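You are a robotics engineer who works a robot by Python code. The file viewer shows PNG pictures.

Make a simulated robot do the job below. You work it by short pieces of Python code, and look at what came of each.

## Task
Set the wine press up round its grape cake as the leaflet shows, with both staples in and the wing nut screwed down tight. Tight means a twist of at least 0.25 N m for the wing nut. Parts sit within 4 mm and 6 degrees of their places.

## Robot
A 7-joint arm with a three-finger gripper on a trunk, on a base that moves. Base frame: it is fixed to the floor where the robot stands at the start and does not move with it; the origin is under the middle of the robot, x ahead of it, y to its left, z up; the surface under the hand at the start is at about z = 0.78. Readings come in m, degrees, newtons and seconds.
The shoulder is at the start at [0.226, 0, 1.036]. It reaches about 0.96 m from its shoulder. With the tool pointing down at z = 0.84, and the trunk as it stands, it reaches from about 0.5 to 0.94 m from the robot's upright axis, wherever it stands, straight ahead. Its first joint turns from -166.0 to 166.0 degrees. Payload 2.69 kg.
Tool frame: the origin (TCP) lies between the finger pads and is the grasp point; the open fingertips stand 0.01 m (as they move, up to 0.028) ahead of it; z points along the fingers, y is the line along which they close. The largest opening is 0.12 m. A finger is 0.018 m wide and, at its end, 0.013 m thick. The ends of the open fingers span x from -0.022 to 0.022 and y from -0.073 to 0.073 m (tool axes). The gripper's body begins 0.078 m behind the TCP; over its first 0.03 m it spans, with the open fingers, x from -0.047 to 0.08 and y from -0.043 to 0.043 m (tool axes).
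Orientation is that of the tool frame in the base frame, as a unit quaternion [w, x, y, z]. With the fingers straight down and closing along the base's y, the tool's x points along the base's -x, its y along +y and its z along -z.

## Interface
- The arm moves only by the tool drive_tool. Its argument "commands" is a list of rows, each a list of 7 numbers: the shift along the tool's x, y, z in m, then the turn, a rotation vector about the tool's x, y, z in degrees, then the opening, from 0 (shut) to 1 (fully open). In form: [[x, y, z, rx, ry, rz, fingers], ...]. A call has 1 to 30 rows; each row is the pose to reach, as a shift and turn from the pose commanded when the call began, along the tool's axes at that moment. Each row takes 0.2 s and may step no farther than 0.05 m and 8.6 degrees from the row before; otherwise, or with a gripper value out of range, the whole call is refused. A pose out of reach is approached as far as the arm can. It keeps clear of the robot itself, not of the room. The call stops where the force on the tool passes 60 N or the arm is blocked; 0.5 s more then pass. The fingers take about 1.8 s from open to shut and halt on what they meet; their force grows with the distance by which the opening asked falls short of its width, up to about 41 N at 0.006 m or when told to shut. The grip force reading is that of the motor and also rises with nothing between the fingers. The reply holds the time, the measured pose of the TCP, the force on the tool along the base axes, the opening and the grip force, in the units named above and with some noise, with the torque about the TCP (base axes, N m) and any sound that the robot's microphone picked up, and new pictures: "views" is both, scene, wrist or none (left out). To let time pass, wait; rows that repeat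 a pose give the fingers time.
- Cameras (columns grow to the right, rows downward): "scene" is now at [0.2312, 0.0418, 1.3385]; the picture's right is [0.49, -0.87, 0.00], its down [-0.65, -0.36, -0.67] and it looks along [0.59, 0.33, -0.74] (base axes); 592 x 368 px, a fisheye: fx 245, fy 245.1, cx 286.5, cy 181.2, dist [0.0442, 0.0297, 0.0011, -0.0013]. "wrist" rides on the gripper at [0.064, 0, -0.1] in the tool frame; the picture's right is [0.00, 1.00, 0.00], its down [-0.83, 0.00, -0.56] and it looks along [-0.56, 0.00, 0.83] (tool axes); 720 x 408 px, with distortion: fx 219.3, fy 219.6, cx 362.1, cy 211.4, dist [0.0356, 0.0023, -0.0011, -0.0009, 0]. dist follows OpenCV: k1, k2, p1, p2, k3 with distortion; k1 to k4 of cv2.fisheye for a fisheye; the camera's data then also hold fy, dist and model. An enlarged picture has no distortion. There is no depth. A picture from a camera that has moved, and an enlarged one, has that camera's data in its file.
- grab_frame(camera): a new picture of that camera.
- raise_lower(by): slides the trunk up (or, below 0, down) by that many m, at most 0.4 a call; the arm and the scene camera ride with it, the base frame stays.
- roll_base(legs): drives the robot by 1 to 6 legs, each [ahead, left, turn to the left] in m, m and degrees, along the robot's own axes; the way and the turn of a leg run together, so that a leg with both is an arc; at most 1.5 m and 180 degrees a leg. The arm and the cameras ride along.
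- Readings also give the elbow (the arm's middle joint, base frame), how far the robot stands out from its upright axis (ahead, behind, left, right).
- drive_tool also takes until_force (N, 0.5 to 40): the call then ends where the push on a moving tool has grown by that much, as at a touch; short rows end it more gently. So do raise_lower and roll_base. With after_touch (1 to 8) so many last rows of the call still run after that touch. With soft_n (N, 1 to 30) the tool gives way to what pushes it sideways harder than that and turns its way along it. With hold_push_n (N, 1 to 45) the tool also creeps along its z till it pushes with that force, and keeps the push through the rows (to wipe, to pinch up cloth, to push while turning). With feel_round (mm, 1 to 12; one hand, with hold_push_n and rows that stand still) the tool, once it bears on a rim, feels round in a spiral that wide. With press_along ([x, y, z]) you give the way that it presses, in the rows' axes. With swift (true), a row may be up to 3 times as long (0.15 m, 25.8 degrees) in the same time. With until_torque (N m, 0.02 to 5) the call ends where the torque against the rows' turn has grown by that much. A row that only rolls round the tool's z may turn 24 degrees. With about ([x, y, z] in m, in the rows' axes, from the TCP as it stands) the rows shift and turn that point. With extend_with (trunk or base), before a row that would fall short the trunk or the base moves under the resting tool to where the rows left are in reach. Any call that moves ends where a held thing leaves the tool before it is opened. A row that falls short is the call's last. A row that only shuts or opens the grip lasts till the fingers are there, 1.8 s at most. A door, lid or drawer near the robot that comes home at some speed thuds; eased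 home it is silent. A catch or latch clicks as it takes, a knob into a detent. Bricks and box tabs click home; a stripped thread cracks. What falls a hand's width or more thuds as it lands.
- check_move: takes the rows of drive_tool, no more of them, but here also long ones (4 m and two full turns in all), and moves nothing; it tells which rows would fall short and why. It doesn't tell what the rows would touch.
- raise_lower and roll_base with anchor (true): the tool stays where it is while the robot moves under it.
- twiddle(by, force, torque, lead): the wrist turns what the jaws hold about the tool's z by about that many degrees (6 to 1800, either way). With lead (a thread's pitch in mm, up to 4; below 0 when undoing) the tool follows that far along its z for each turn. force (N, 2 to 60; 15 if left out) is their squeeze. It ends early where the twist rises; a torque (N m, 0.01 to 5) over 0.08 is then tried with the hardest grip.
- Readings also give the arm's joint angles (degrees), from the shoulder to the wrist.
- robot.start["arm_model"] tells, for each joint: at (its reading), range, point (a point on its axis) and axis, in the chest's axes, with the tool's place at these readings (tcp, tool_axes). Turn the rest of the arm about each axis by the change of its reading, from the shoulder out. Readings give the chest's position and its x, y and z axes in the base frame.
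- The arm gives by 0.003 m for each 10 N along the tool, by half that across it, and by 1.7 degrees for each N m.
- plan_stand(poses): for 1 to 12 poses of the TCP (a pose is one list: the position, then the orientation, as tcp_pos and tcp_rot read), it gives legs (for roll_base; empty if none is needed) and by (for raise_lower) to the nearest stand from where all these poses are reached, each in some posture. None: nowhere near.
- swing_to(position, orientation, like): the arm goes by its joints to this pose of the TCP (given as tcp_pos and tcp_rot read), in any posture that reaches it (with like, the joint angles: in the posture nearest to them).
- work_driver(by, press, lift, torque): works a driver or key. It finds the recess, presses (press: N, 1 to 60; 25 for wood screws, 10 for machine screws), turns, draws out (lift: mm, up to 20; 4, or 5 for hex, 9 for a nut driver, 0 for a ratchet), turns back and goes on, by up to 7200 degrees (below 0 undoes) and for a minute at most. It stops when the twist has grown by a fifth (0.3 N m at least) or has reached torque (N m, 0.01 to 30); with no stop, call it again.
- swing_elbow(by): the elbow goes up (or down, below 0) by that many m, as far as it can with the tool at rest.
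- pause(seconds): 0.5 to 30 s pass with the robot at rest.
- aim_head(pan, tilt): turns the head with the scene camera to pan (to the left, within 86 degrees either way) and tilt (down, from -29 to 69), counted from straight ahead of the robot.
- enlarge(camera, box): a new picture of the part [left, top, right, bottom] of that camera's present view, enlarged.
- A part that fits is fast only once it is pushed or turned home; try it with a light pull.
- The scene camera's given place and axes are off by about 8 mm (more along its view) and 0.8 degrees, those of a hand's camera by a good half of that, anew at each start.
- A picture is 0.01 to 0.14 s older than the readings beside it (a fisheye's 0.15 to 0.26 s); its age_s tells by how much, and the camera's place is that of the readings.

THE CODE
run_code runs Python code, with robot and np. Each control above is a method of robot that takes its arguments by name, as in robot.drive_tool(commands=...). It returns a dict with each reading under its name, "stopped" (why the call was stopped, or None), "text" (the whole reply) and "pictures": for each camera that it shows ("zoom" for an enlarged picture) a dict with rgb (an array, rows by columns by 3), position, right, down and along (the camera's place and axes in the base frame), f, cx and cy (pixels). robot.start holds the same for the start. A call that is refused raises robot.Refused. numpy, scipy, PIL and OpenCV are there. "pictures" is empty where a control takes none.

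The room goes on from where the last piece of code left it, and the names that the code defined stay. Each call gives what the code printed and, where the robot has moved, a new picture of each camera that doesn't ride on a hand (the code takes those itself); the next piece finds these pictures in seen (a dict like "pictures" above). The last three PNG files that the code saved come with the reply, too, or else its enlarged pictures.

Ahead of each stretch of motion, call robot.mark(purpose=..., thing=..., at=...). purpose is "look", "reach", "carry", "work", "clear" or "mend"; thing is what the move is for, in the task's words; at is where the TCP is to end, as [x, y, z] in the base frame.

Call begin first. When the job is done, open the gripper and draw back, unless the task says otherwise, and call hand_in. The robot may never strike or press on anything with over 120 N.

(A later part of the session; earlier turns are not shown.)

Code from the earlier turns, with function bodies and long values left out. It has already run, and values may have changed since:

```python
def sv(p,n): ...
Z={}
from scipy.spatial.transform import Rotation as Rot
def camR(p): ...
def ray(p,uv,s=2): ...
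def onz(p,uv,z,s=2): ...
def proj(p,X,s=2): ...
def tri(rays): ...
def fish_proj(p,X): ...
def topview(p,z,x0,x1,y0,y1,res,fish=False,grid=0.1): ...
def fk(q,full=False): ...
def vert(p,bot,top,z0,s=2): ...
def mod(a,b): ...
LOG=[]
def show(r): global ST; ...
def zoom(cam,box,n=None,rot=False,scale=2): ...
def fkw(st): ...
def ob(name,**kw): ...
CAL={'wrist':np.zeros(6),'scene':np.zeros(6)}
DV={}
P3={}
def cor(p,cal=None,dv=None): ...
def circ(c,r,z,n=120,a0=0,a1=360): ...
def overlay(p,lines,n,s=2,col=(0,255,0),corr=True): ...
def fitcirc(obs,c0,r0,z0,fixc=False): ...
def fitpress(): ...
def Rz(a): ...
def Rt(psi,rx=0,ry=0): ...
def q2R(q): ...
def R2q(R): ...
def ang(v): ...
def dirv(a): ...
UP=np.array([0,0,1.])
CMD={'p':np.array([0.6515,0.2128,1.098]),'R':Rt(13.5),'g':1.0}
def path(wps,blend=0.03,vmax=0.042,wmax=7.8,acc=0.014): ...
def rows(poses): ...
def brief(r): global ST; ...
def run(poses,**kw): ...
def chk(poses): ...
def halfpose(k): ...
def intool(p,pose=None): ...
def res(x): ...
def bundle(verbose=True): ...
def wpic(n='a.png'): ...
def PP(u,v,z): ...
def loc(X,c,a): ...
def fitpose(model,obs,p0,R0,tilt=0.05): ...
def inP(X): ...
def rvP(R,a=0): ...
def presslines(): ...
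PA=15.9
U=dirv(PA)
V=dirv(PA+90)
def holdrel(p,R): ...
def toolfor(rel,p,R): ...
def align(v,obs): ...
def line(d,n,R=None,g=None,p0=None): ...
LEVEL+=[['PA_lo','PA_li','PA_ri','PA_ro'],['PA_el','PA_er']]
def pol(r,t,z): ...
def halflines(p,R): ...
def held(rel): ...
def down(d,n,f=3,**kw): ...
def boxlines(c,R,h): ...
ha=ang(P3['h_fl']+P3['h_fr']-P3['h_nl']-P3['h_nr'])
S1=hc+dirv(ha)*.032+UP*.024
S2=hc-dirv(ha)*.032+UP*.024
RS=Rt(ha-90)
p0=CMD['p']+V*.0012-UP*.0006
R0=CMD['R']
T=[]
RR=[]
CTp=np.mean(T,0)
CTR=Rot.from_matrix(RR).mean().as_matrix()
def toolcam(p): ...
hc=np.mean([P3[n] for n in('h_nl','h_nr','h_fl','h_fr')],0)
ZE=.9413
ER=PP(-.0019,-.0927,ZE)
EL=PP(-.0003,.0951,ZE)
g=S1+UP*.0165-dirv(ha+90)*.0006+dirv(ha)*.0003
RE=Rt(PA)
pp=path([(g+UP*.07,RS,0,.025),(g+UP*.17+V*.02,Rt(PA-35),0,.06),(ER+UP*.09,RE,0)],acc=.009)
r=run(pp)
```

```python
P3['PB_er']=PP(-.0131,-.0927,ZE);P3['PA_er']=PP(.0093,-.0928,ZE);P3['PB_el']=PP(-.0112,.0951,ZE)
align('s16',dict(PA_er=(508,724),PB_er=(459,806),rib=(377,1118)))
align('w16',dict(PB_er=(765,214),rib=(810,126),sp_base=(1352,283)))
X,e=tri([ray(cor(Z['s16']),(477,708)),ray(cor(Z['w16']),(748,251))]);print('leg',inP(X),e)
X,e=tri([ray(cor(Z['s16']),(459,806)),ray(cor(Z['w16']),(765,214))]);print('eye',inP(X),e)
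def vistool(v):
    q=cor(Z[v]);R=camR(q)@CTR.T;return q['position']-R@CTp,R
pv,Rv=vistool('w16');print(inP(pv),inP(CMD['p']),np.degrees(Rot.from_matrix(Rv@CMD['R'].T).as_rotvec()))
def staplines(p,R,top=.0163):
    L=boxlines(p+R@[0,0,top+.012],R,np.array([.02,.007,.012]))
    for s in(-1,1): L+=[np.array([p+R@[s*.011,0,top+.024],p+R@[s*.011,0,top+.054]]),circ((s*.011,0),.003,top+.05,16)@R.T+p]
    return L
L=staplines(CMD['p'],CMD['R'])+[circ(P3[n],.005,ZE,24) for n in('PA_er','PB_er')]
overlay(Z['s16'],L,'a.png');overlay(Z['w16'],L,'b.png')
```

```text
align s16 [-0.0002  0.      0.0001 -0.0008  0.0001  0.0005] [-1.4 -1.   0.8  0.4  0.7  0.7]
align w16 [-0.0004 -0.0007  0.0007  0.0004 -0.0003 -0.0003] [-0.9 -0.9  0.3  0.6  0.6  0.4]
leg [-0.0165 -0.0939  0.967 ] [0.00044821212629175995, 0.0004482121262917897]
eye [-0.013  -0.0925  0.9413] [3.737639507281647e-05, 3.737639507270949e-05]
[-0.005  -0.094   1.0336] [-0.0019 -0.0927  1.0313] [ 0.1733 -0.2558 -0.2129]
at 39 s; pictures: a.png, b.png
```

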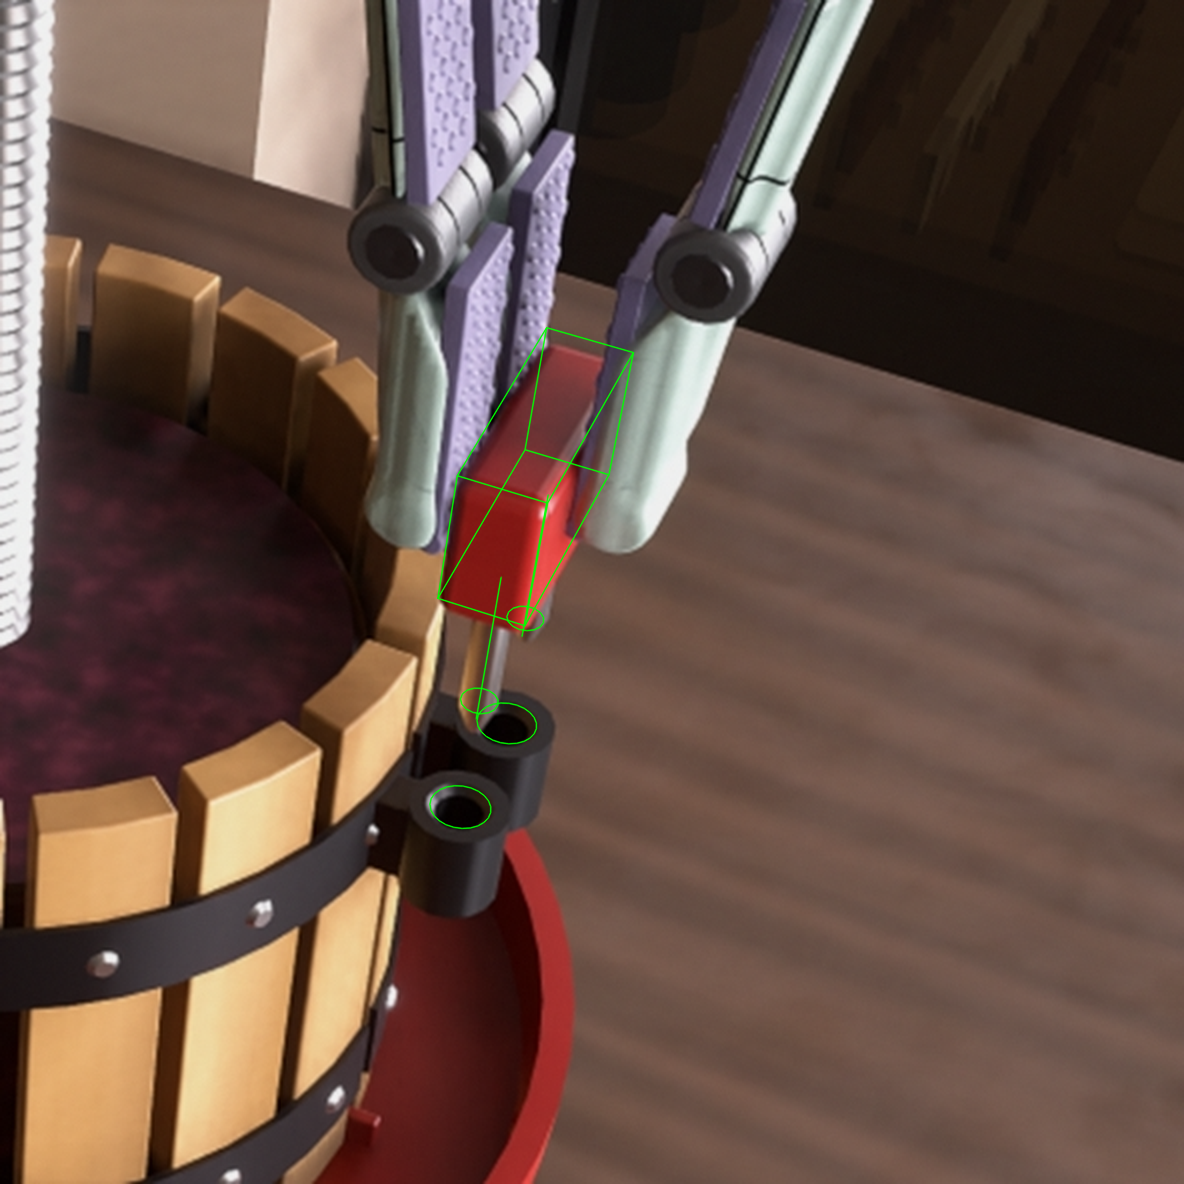

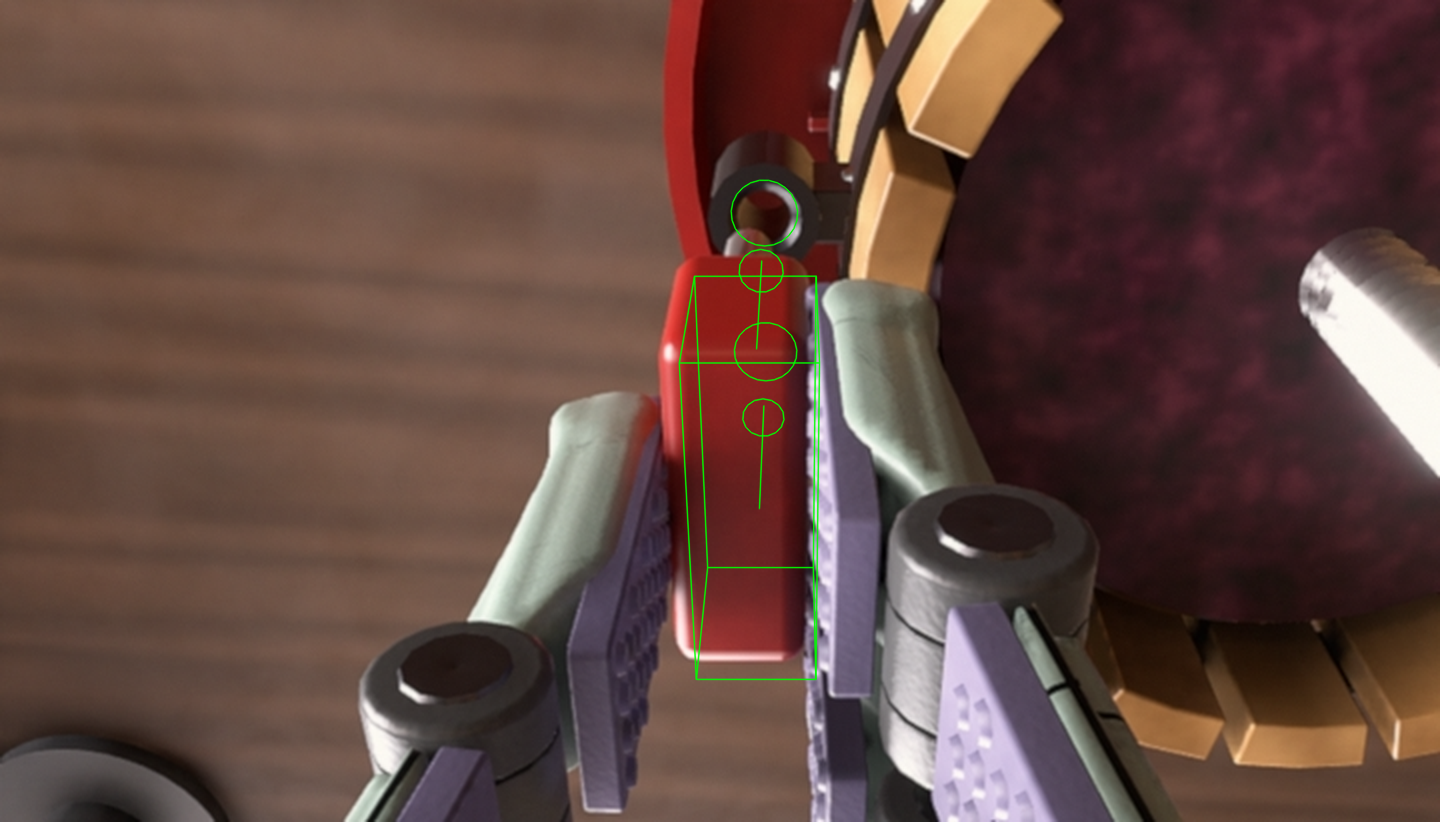

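```python
CMD['p']=PP(-.0049,-.094,1.0333)
robot.mark(purpose='work',thing='staple',at=list(ER+UP*.049))
pp=path([(ER+UP*.078,RE,0,.005),(ER+UP*.0492,RE,0)],vmax=.005,acc=.003)
r=run(pp,until_force=5)
Z['w17']=zoom('wrist',[270,110,430,250],'a.png')
Z['s17']=zoom('scene',[295,115,375,195],'b.png')
```

```text
time: 41.4 | tcp_pos: [0.6536, 0.4595, 0.9906] | force: [0.2, 0.5, 4.3] | ft_torque: [0.01, 0.08, 0.0] | grip_width: 0.0154 | gripper_force: 40.7 | joint angles: [36.2, 104.6, -71.8, 107.5, -70.4, 102.1, -106.5] | elbow: [0.6128, 0.1098, 1.1393] | joints allow a turn about the tool's z of: [280.0, -70.0] | chest position: [0.1877, 0.1893, 1.0364]
meas-cmd mm [2.5313 2.8739 0.1   ] deg [ 0.2586 -0.1952 -0.2716]
at 42 s; pictures: scene, a.png, b.png
```

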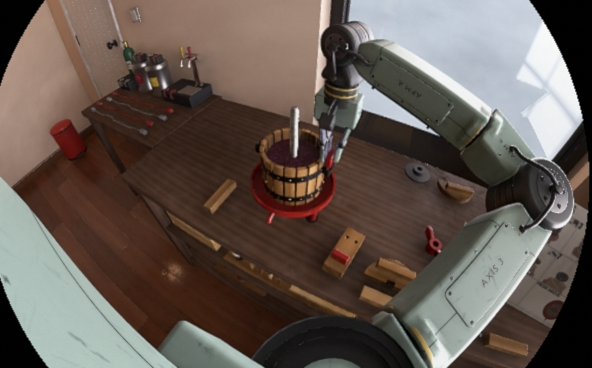

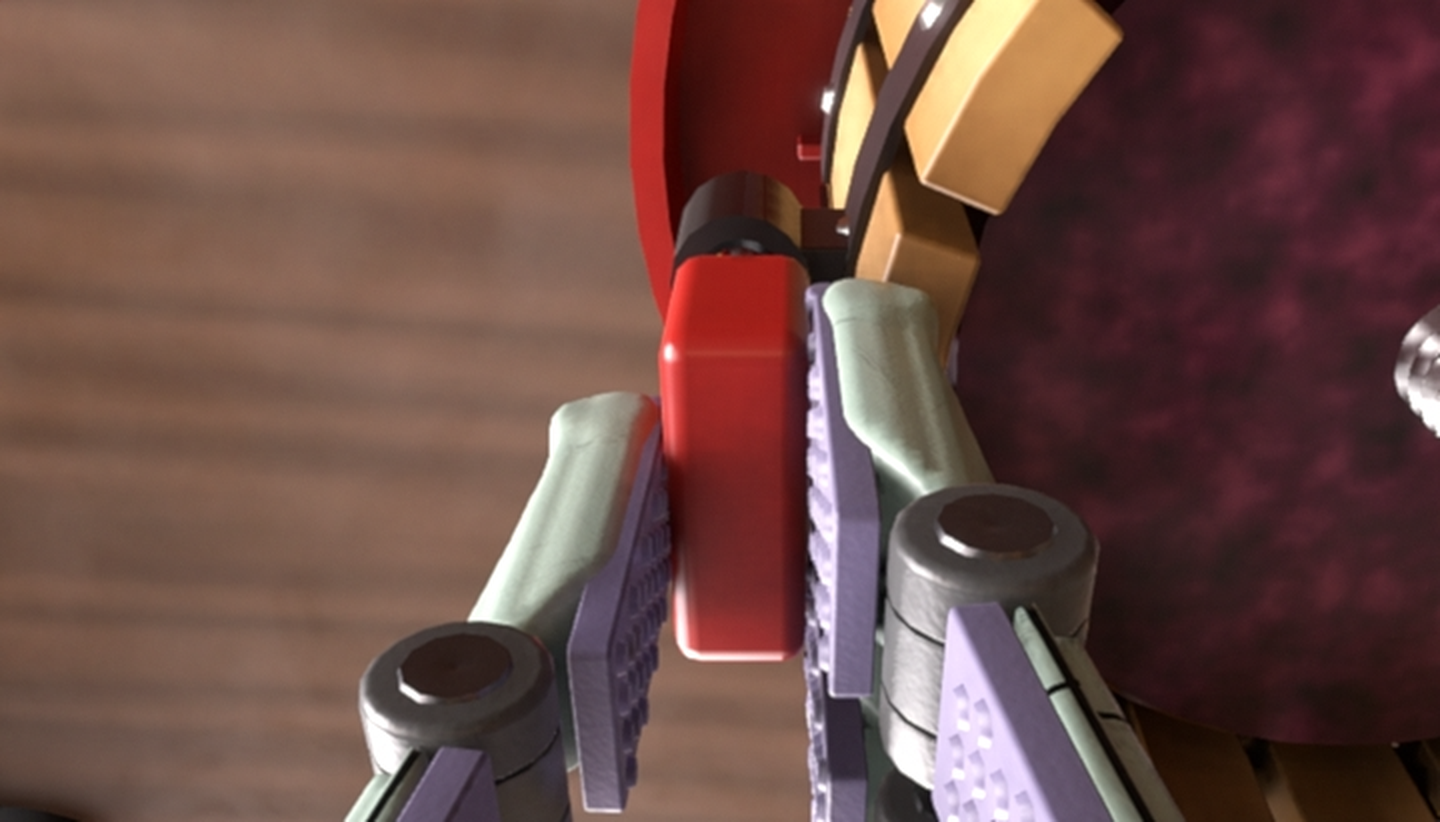

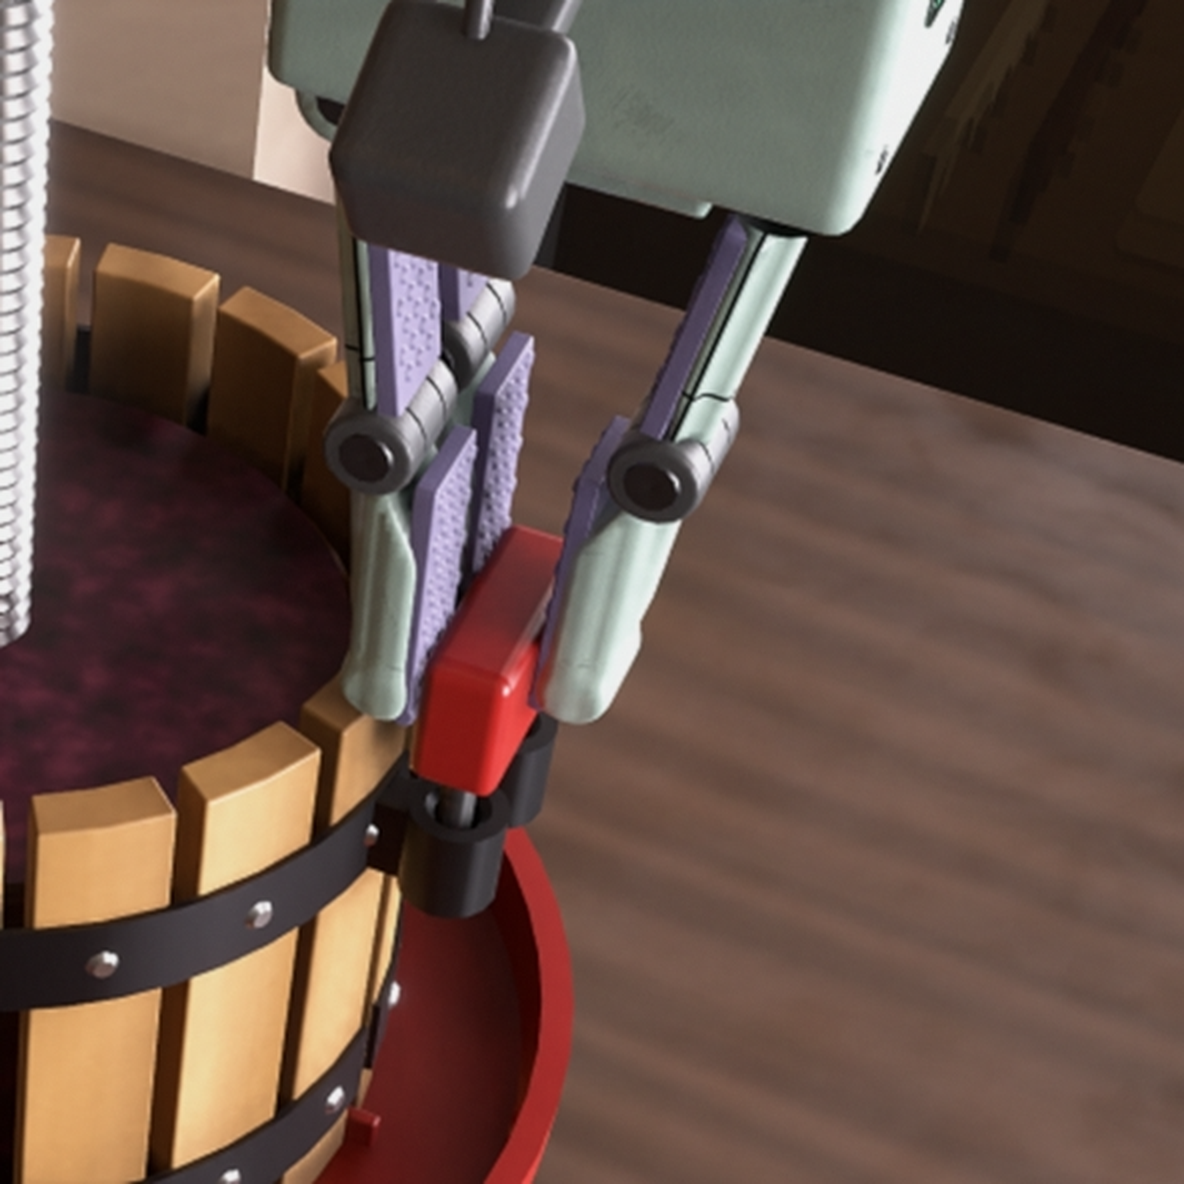

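```python
robot.mark(purpose='clear',thing='staple',at=list(CMD['p']+UP*.002))
p0=CMD['p']+UP*.001
r=run([(p0,RE,0),(p0,RE,.23)])
Z['w18']=zoom('wrist',[270,110,430,250],'a.png')
Z['s18']=zoom('scene',[295,115,375,195],'b.png')
```

```text
time: 42.4 | tcp_pos: [0.6553, 0.4576, 0.9917] | force: [1.0, -1.5, 5.0] | ft_torque: [0.01, 0.06, 0.04] | grip_width: 0.028 | gripper_force: 0.1 | joint angles: [36.2, 104.7, -71.8, 107.6, -70.5, 102.2, -106.4] | elbow: [0.6158, 0.1146, 1.138] | joints allow a turn about the tool's z of: [280.0, -70.0] | chest position: [0.1877, 0.1891, 1.0363]
meas-cmd mm [4.2313 0.9739 0.2   ] deg [-0.0501 -0.4697 -0.2716]
at 42 s; pictures: scene, a.png, b.png
```

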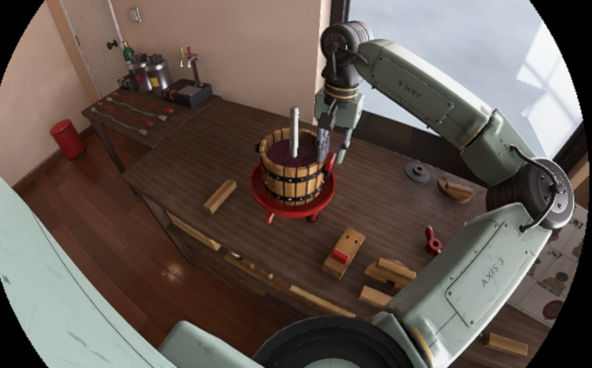

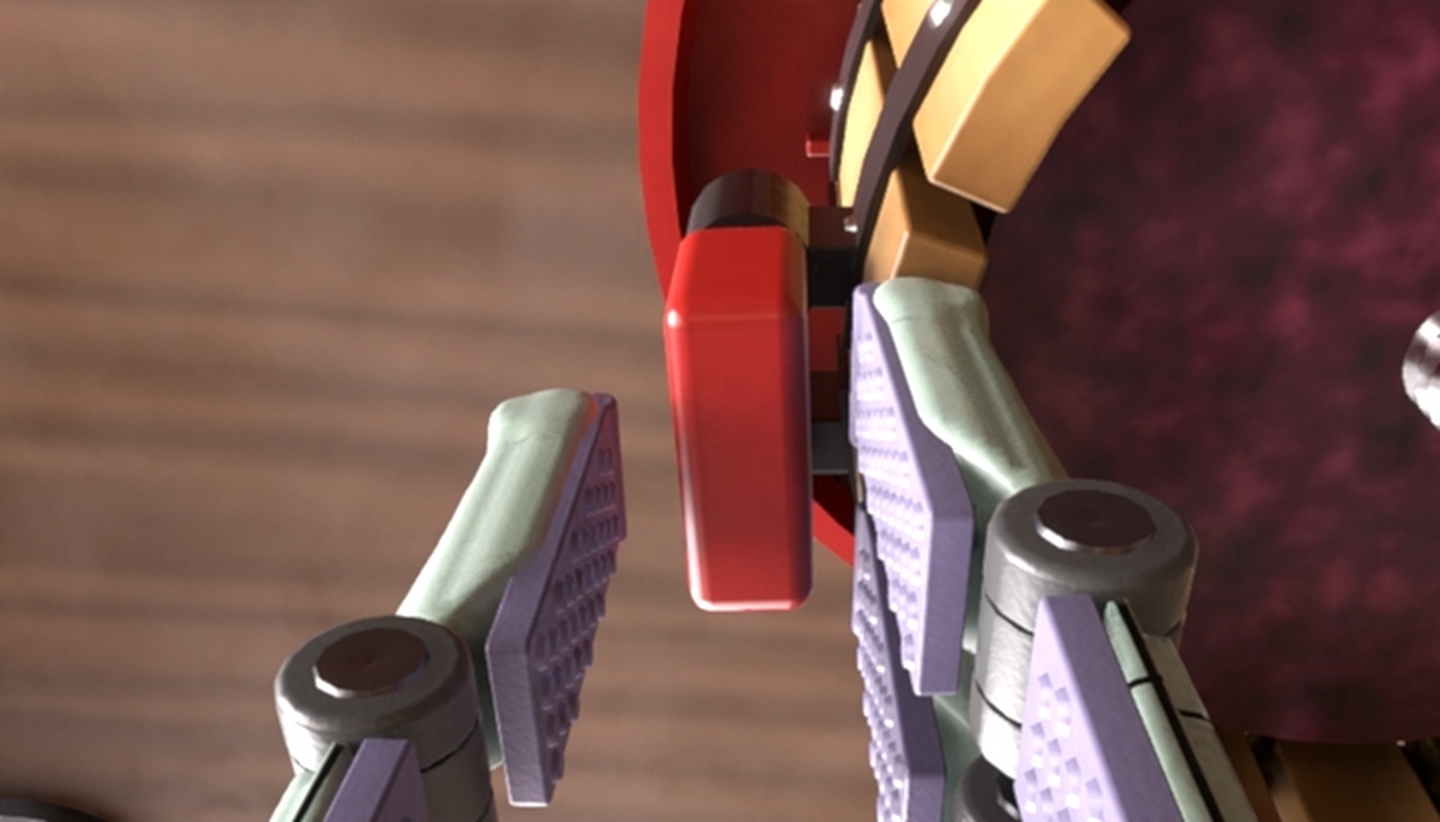

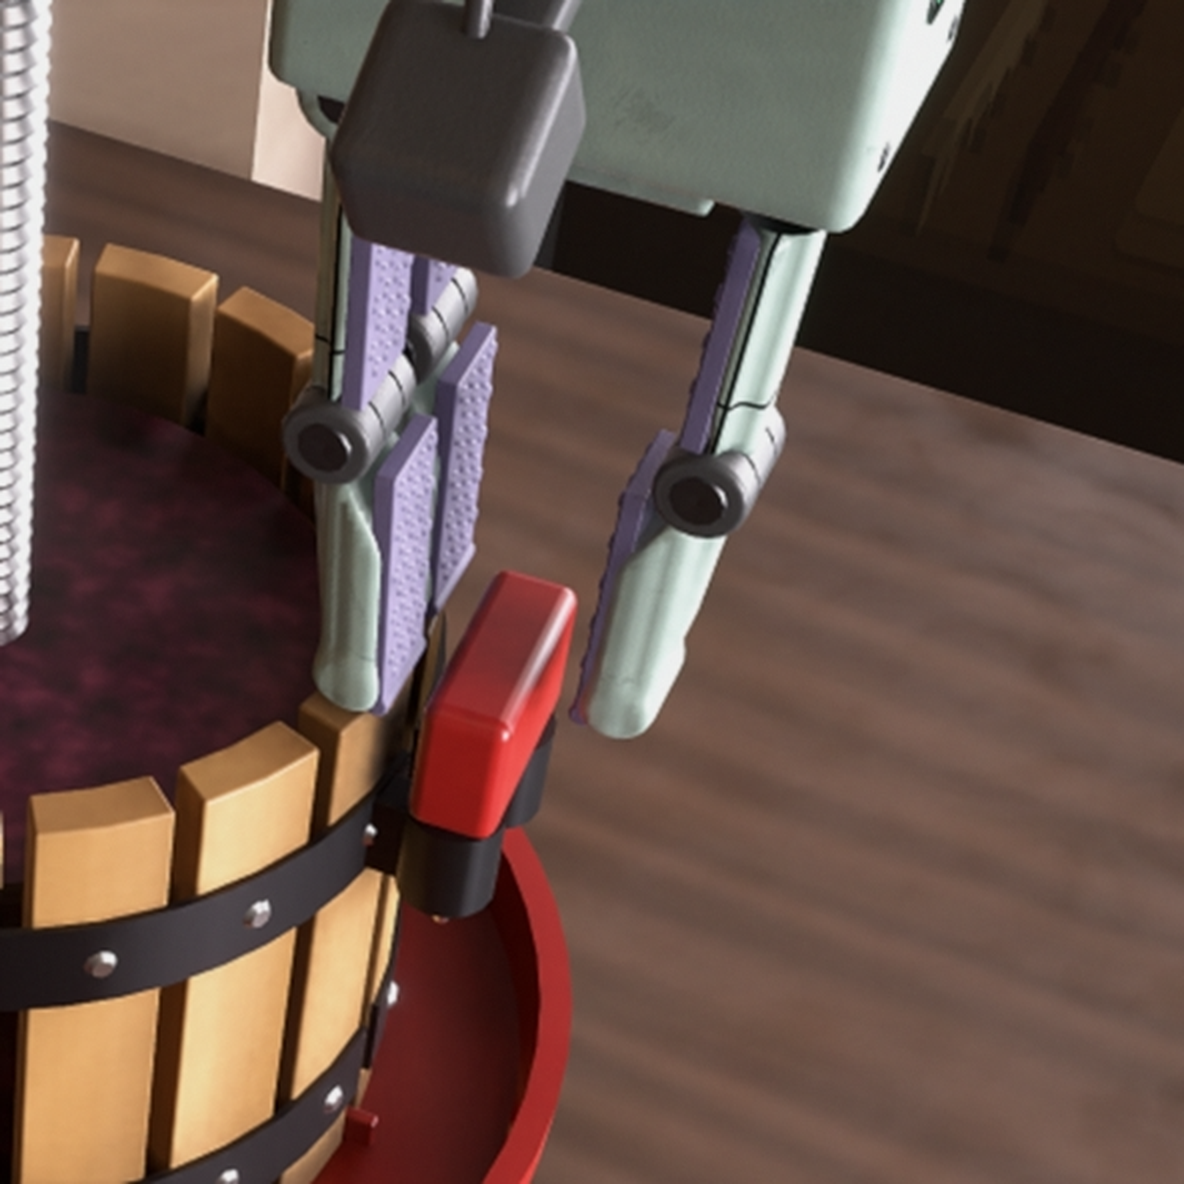

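```python
OFF0=np.array([.0028,.0016,0])
CMD['p']=CMD['p']+OFF0
robot.mark(purpose='reach',thing='staple',at=list(S2+UP*.0165))
p0=CMD['p']
pp=path([(p0+UP*.03,RE,.23,.02),(S2+UP*.15+U*.02+V*.01,Rt(ha-55),.28,.06),(S2+UP*.045,RS,.28)])
chk(pp);r=run(pp)
Z['w19']=zoom('wrist',[250,90,550,280],'a.png')
Z['s19']=zoom('scene',[248,120,342,210],'b.png')
```

```text
17 rows; every row is in reach
time: 46.2 | tcp_pos: [0.5325, 0.3213, 0.8813] | force: [0.8, 0.6, -0.2] | ft_torque: [-0.06, 0.01, 0.02] | grip_width: 0.0337 | gripper_force: 0.1 | joint angles: [65.9, 106.3, -77.3, 145.0, -70.4, 83.8, -2.9] | elbow: [0.5205, -0.0382, 1.1458] | joints allow a turn about the tool's z of: [90.0, -170.0] | chest position: [0.1879, 0.1894, 1.0363]
meas-cmd mm [-2.3848  0.1787 -2.3451] deg [-0.0853  0.0766  0.1569]
at 46 s; pictures: scene, a.png, b.png
```

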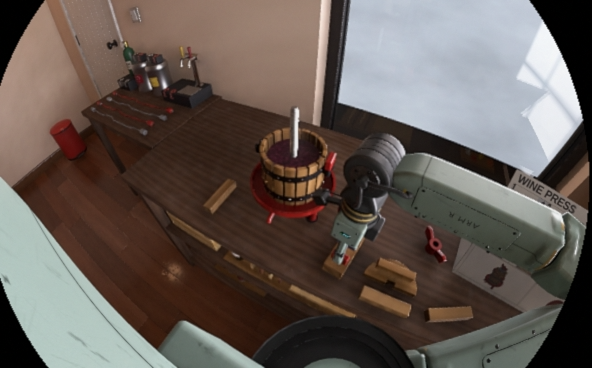

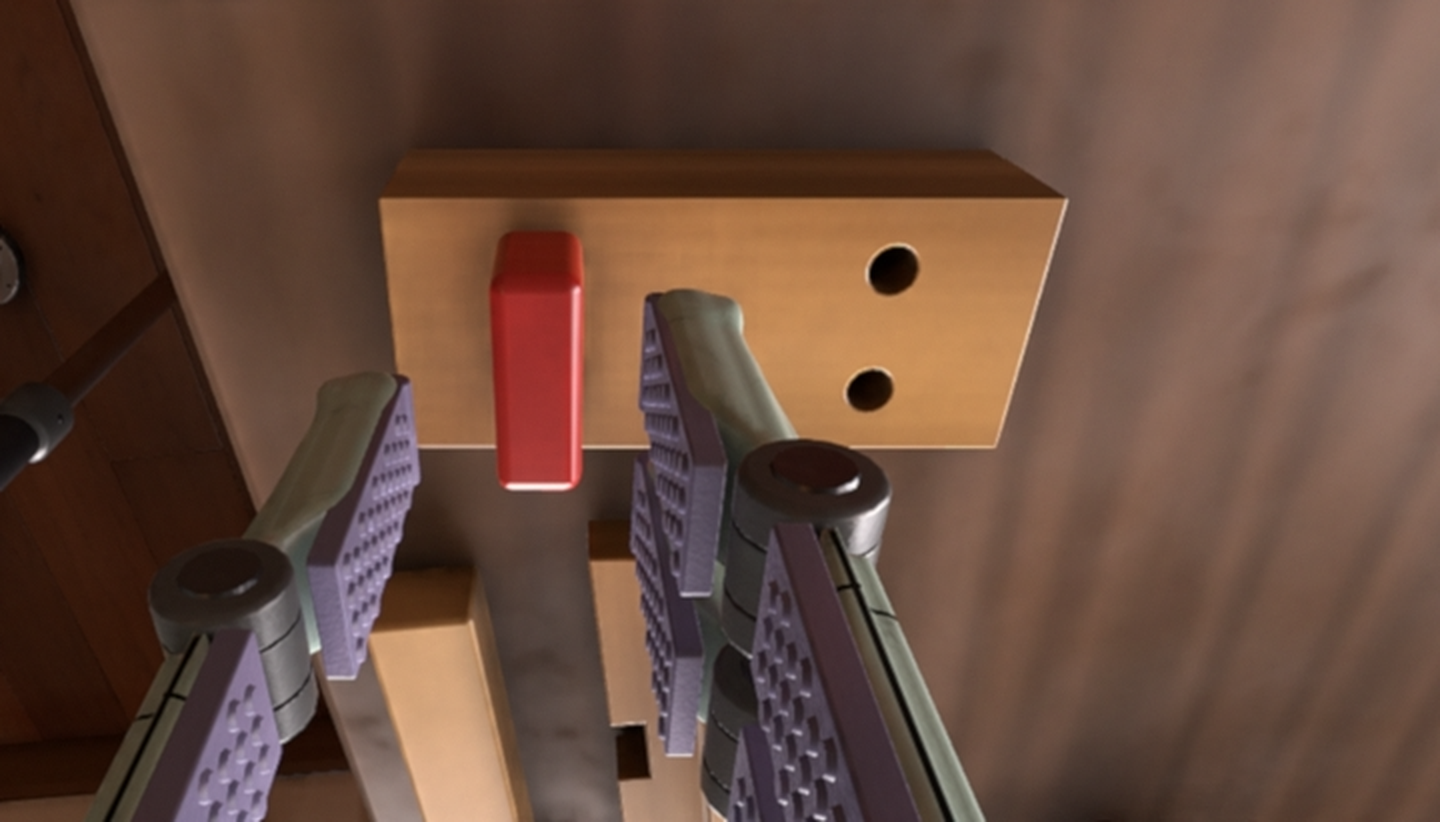

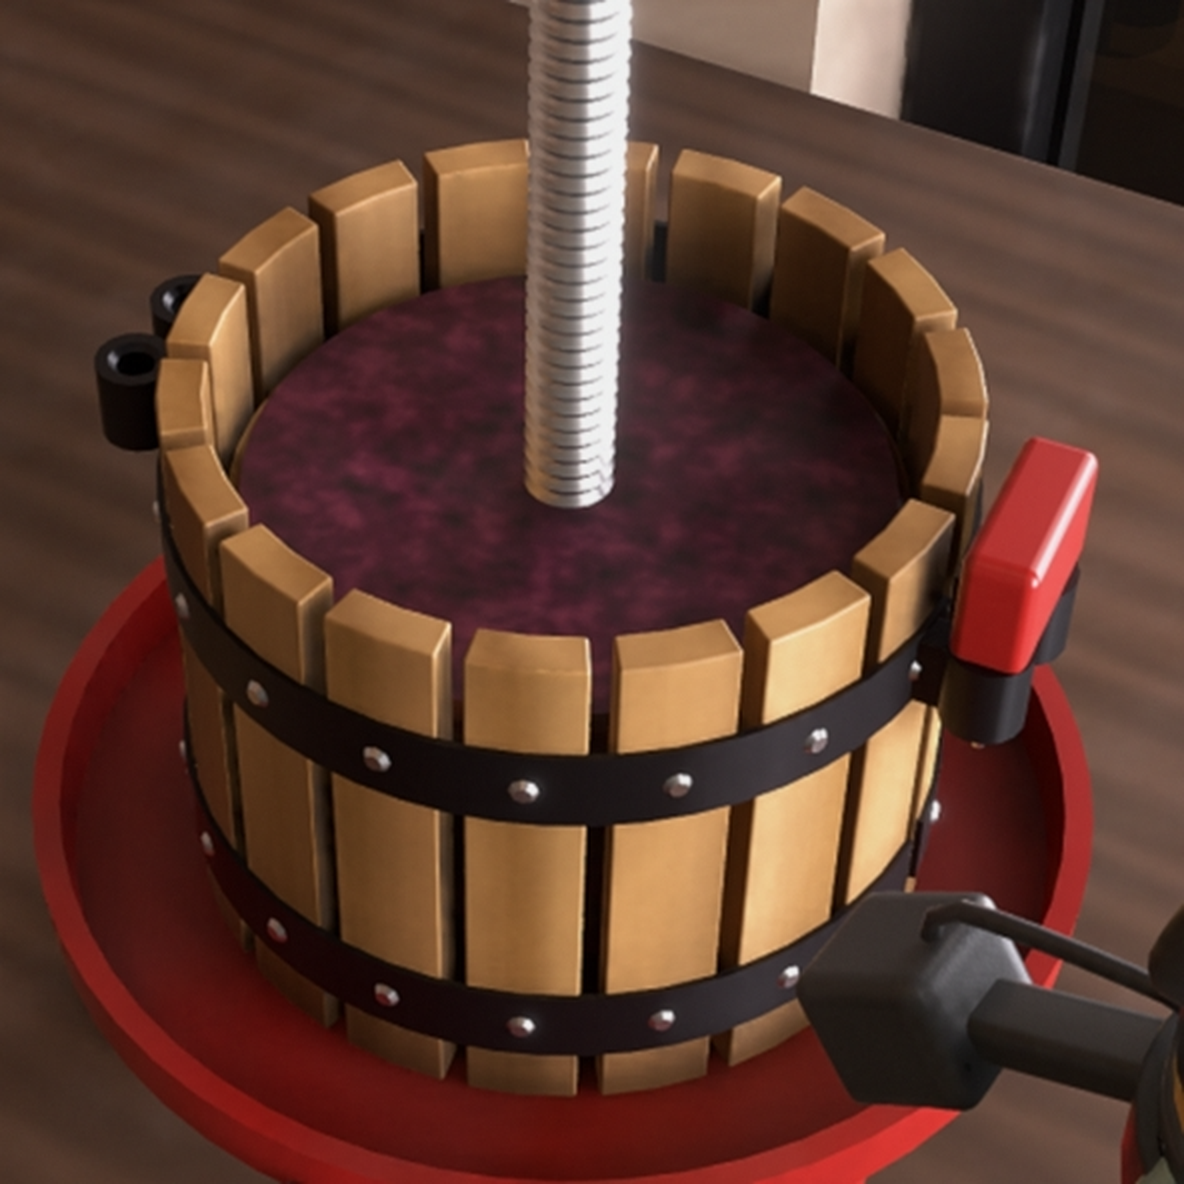

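```python
align('w19',dict(h_nl=(380,198),h_fl=(1068,198),h_fr=(997,447),h_fl_b=(990,150),ni_l=(646,724),ni_r=(651,779)))
pv,Rv=vistool('w19');print(pv,CMD['p'],vistool('w14')[0],S1+UP*.045)
print('holes',np.linalg.norm(onz(cor(Z['w19']),(893,270),hc[2])-onz(cor(Z['w19']),(869,389),hc[2])))
CMD['p']=pv
g=S2+UP*.0175
r=run(path([(g,RS,.21)],acc=.008)+[(g,RS,0)])
assert .009<r['grip_width']<.017
robot.mark(purpose='carry',thing='staple',at=list(EL+UP*.052))
pp=path([(g+UP*.075,RS,0,.03),(PP(-.13,-.16,1.055),Rt(PA-60),0,.06),(PP(-.085,.07,1.05),RE,0,.05),(EL+UP*.088+U*.002,RE,0)],acc=.009)
chk(pp);r=run(pp)
Z['w21']=zoom('wrist',[270,110,430,250],'a.png')
Z['s21']=zoom('scene',[222,100,302,180],'b.png')
```

```text
align w19 [-0.0003  0.0003 -0.0007  0.0015 -0.0009 -0.0022] [-0.4 -1.4 -0.2  0.5 -1.9  0.9  1.9  0.7  0.1 -0.8  0.7 -0.5]
[0.5338 0.3214 0.882 ] [0.5349 0.3211 0.8836] [0.5988 0.3274 0.8824] [0.5985 0.328  0.8836]
holes 0.023641881951371478
time: 48.2 | tcp_pos: [0.5361, 0.3201, 0.8568] | force: [-0.3, 0.2, -0.7] | ft_torque: [0.03, 0.01, 0.0] | grip_width: 0.0151 | gripper_force: 40.8 | joint angles: [65.3, 105.2, -82.3, 145.8, -75.0, 81.8, -2.4] | elbow: [0.5279, -0.037, 1.1357] | joints allow a turn about the tool's z of: [180.0, -170.0] | chest position: [0.1879, 0.1894, 1.0363]
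meas-cmd mm [ 1.2152 -1.0213  0.6549] deg [-0.0853  0.0766  0.1569]
22 rows; every row is in reach
time: 53.0 | tcp_pos: [0.6059, 0.6376, 1.0298] | force: [0.3, 0.4, -1.1] | ft_torque: [0.0, 0.01, 0.01] | grip_width: 0.0151 | gripper_force: 40.9 | joint angles: [5.7, 107.4, -74.2, 85.1, -73.5, 106.6, -98.2] | elbow: [0.6162, 0.2909, 1.1523] | joints allow a turn about the tool's z of: [270.0, -70.0] | chest position: [0.1879, 0.1894, 1.0363]
meas-cmd mm [ 2.8186 -0.6273  0.5   ] deg [-0.1952 -0.2586 -0.1582]
at 53 s; pictures: scene, a.png, b.png
```

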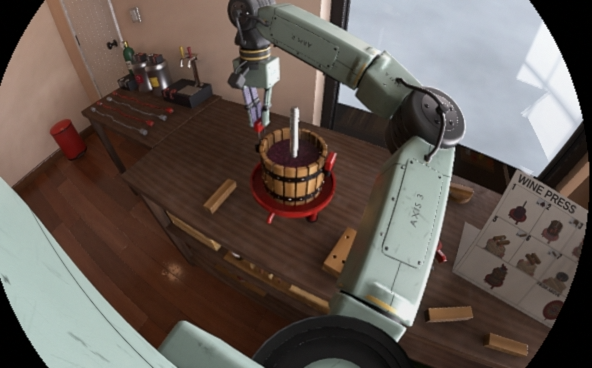

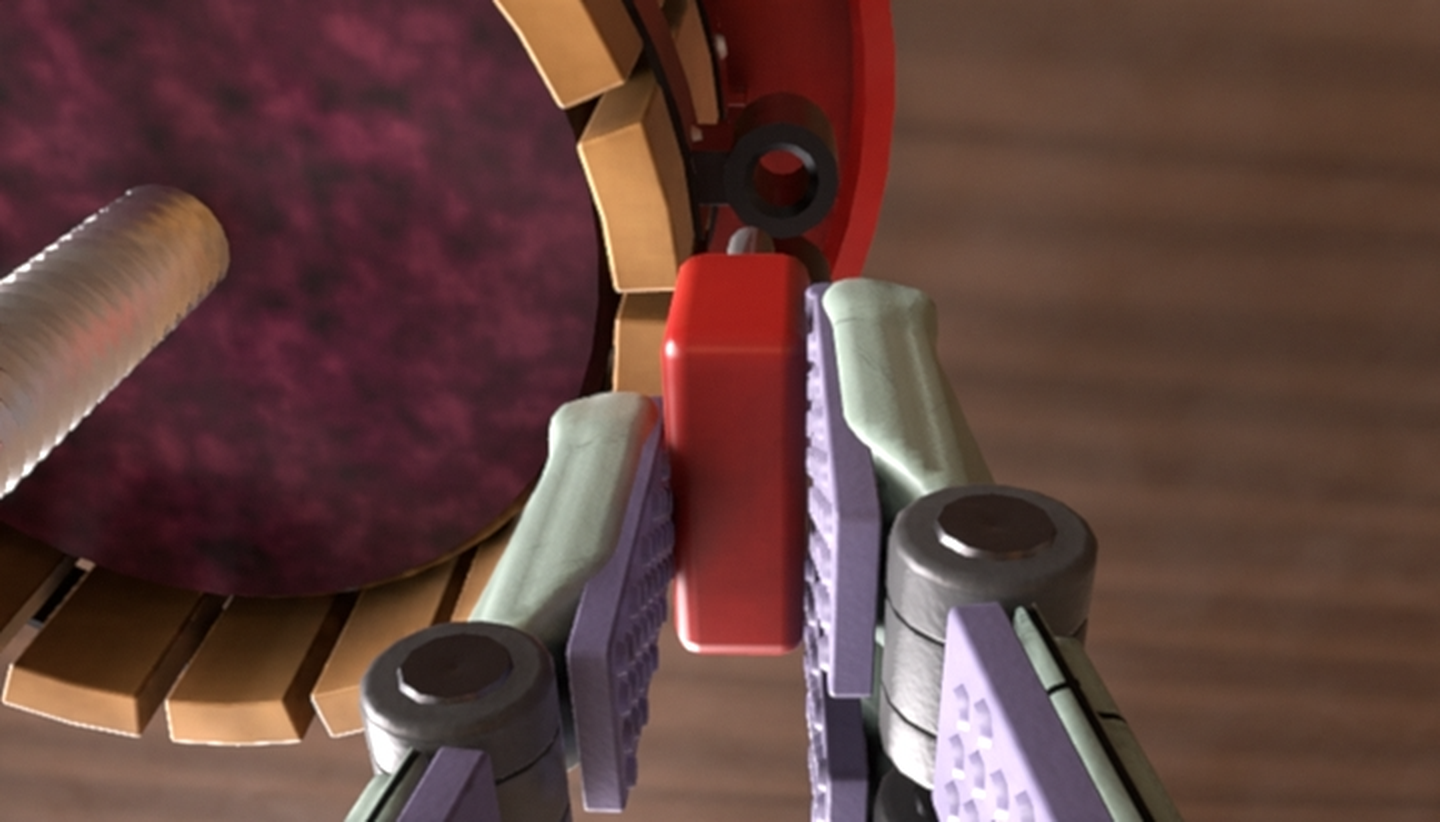

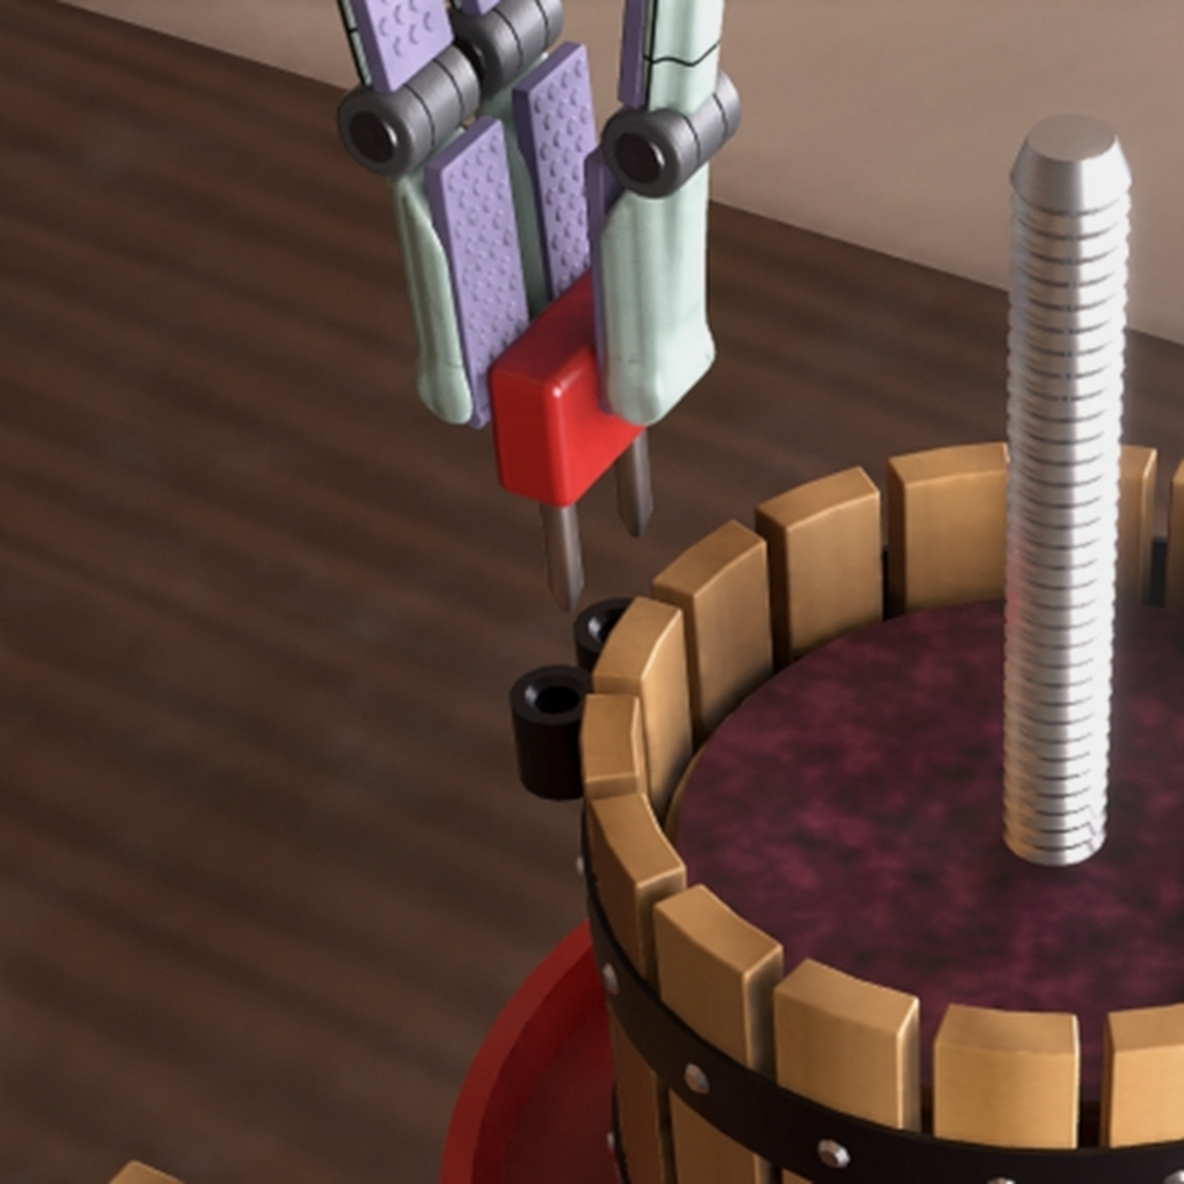

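```python
align('s21',dict(PB_el=(556,691),sp_top=(1072,137),sp_base=(1056,832)))
align('w21',dict(PB_el=(781,180),sp_base=(172,237)))
X,e=tri([ray(cor(Z['s21']),(566,583)),ray(cor(Z['w21']),(750,248))]);print('leg',inP(X),e)
X,e=tri([ray(cor(Z['s21']),(556,691)),ray(cor(Z['w21']),(781,180))]);print('eye',inP(X),e)
pv,Rv=vistool('w21');print(inP(pv),inP(CMD['p']),np.degrees(Rot.from_matrix(Rv@CMD['R'].T).as_rotvec()))
for uv in [(569,606),(638,531)]: print(inP(onz(cor(Z['s21']),uv,pv[2]-.0735)))
print(inP(onz(cor(Z['s21']),(618,623),ZE)),inP(onz(cor(Z['w21']),(780,330),ZE)))
```

```text
align s21 [ 0.0003 -0.0006  0.0001  0.0007  0.0005 -0.0001] [-1.4  0.7  1.3  0.4 -0.1 -1.2]
align w21 [-0.0008 -0.0008  0.0016 -0.0015 -0.0003  0.001 ] [ 0.8 -1.3 -1.   1.4]
leg [-0.0093  0.0913  0.9656] [9.40528056923945e-05, 9.405280569240159e-05]
eye [-0.0109  0.0949  0.9413] [3.324763210443677e-05, 3.324763210429836e-05]
[0.0028 0.0916 1.0316] [0.0017 0.0951 1.0293] [-0.1735 -0.2537 -0.025 ]
[-0.0067  0.0931  0.9581]
[0.0176 0.0931 0.9581]
[0.0109 0.0948 0.9413] [0.0124 0.0947 0.9413]
at 53 s; pictures: none, as the robot has not moved
```

```python
CMD['p']=pv
robot.mark(purpose='work',thing='staple',at=list(PP(.0002,.0952,.993)))
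pp=path([(PP(.0002,.0952,1.02),RE,0,.005),(PP(.0002,.0952,.9932),RE,0)],vmax=.005,acc=.003)
r=run(pp,until_force=4)
if not r['stopped']:
    robot.mark(purpose='clear',thing='staple',at=list(CMD['p']+UP*.002))
    p0=CMD['p']+UP*.001
    r=run([(p0,RE,0),(p0,RE,.23)])
Z['w23']=zoom('wrist',[60,60,460,300],'a.png')
Z['s23']=zoom('scene',[248,120,342,210],'b.png')
```

```text
time: 55.1 | tcp_pos: [0.6024, 0.6399, 0.9916] | force: [0.1, -0.9, -1.0] | ft_torque: [-0.02, 0.03, 0.0] | grip_width: 0.0151 | gripper_force: 40.8 | joint angles: [6.1, 104.5, -76.6, 88.6, -75.7, 103.4, -96.5] | elbow: [0.6252, 0.2921, 1.1353] | joints allow a turn about the tool's z of: [270.0, -70.0] | chest position: [0.1879, 0.1894, 1.0363]
meas-cmd mm [ 0.7886  1.9874 -1.6   ] deg [-0.1952 -0.2586 -0.1582]
time: 56.1 | tcp_pos: [0.6002, 0.6392, 0.9911] | force: [-0.7, -0.7, -0.5] | ft_torque: [0.03, -0.04, -0.02] | grip_width: 0.0272 | gripper_force: 0.1 | joint angles: [6.1, 104.6, -76.5, 88.6, -75.6, 103.4, -96.5] | elbow: [0.6252, 0.2921, 1.1353] | joints allow a turn about the tool's z of: [270.0, -70.0] | chest position: [0.1879, 0.1894, 1.0363]
meas-cmd mm [-1.4114  1.2874 -3.1   ] deg [-0.1952 -0.2586 -0.1582]
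at 56 s; pictures: scene, a.png, b.png
```

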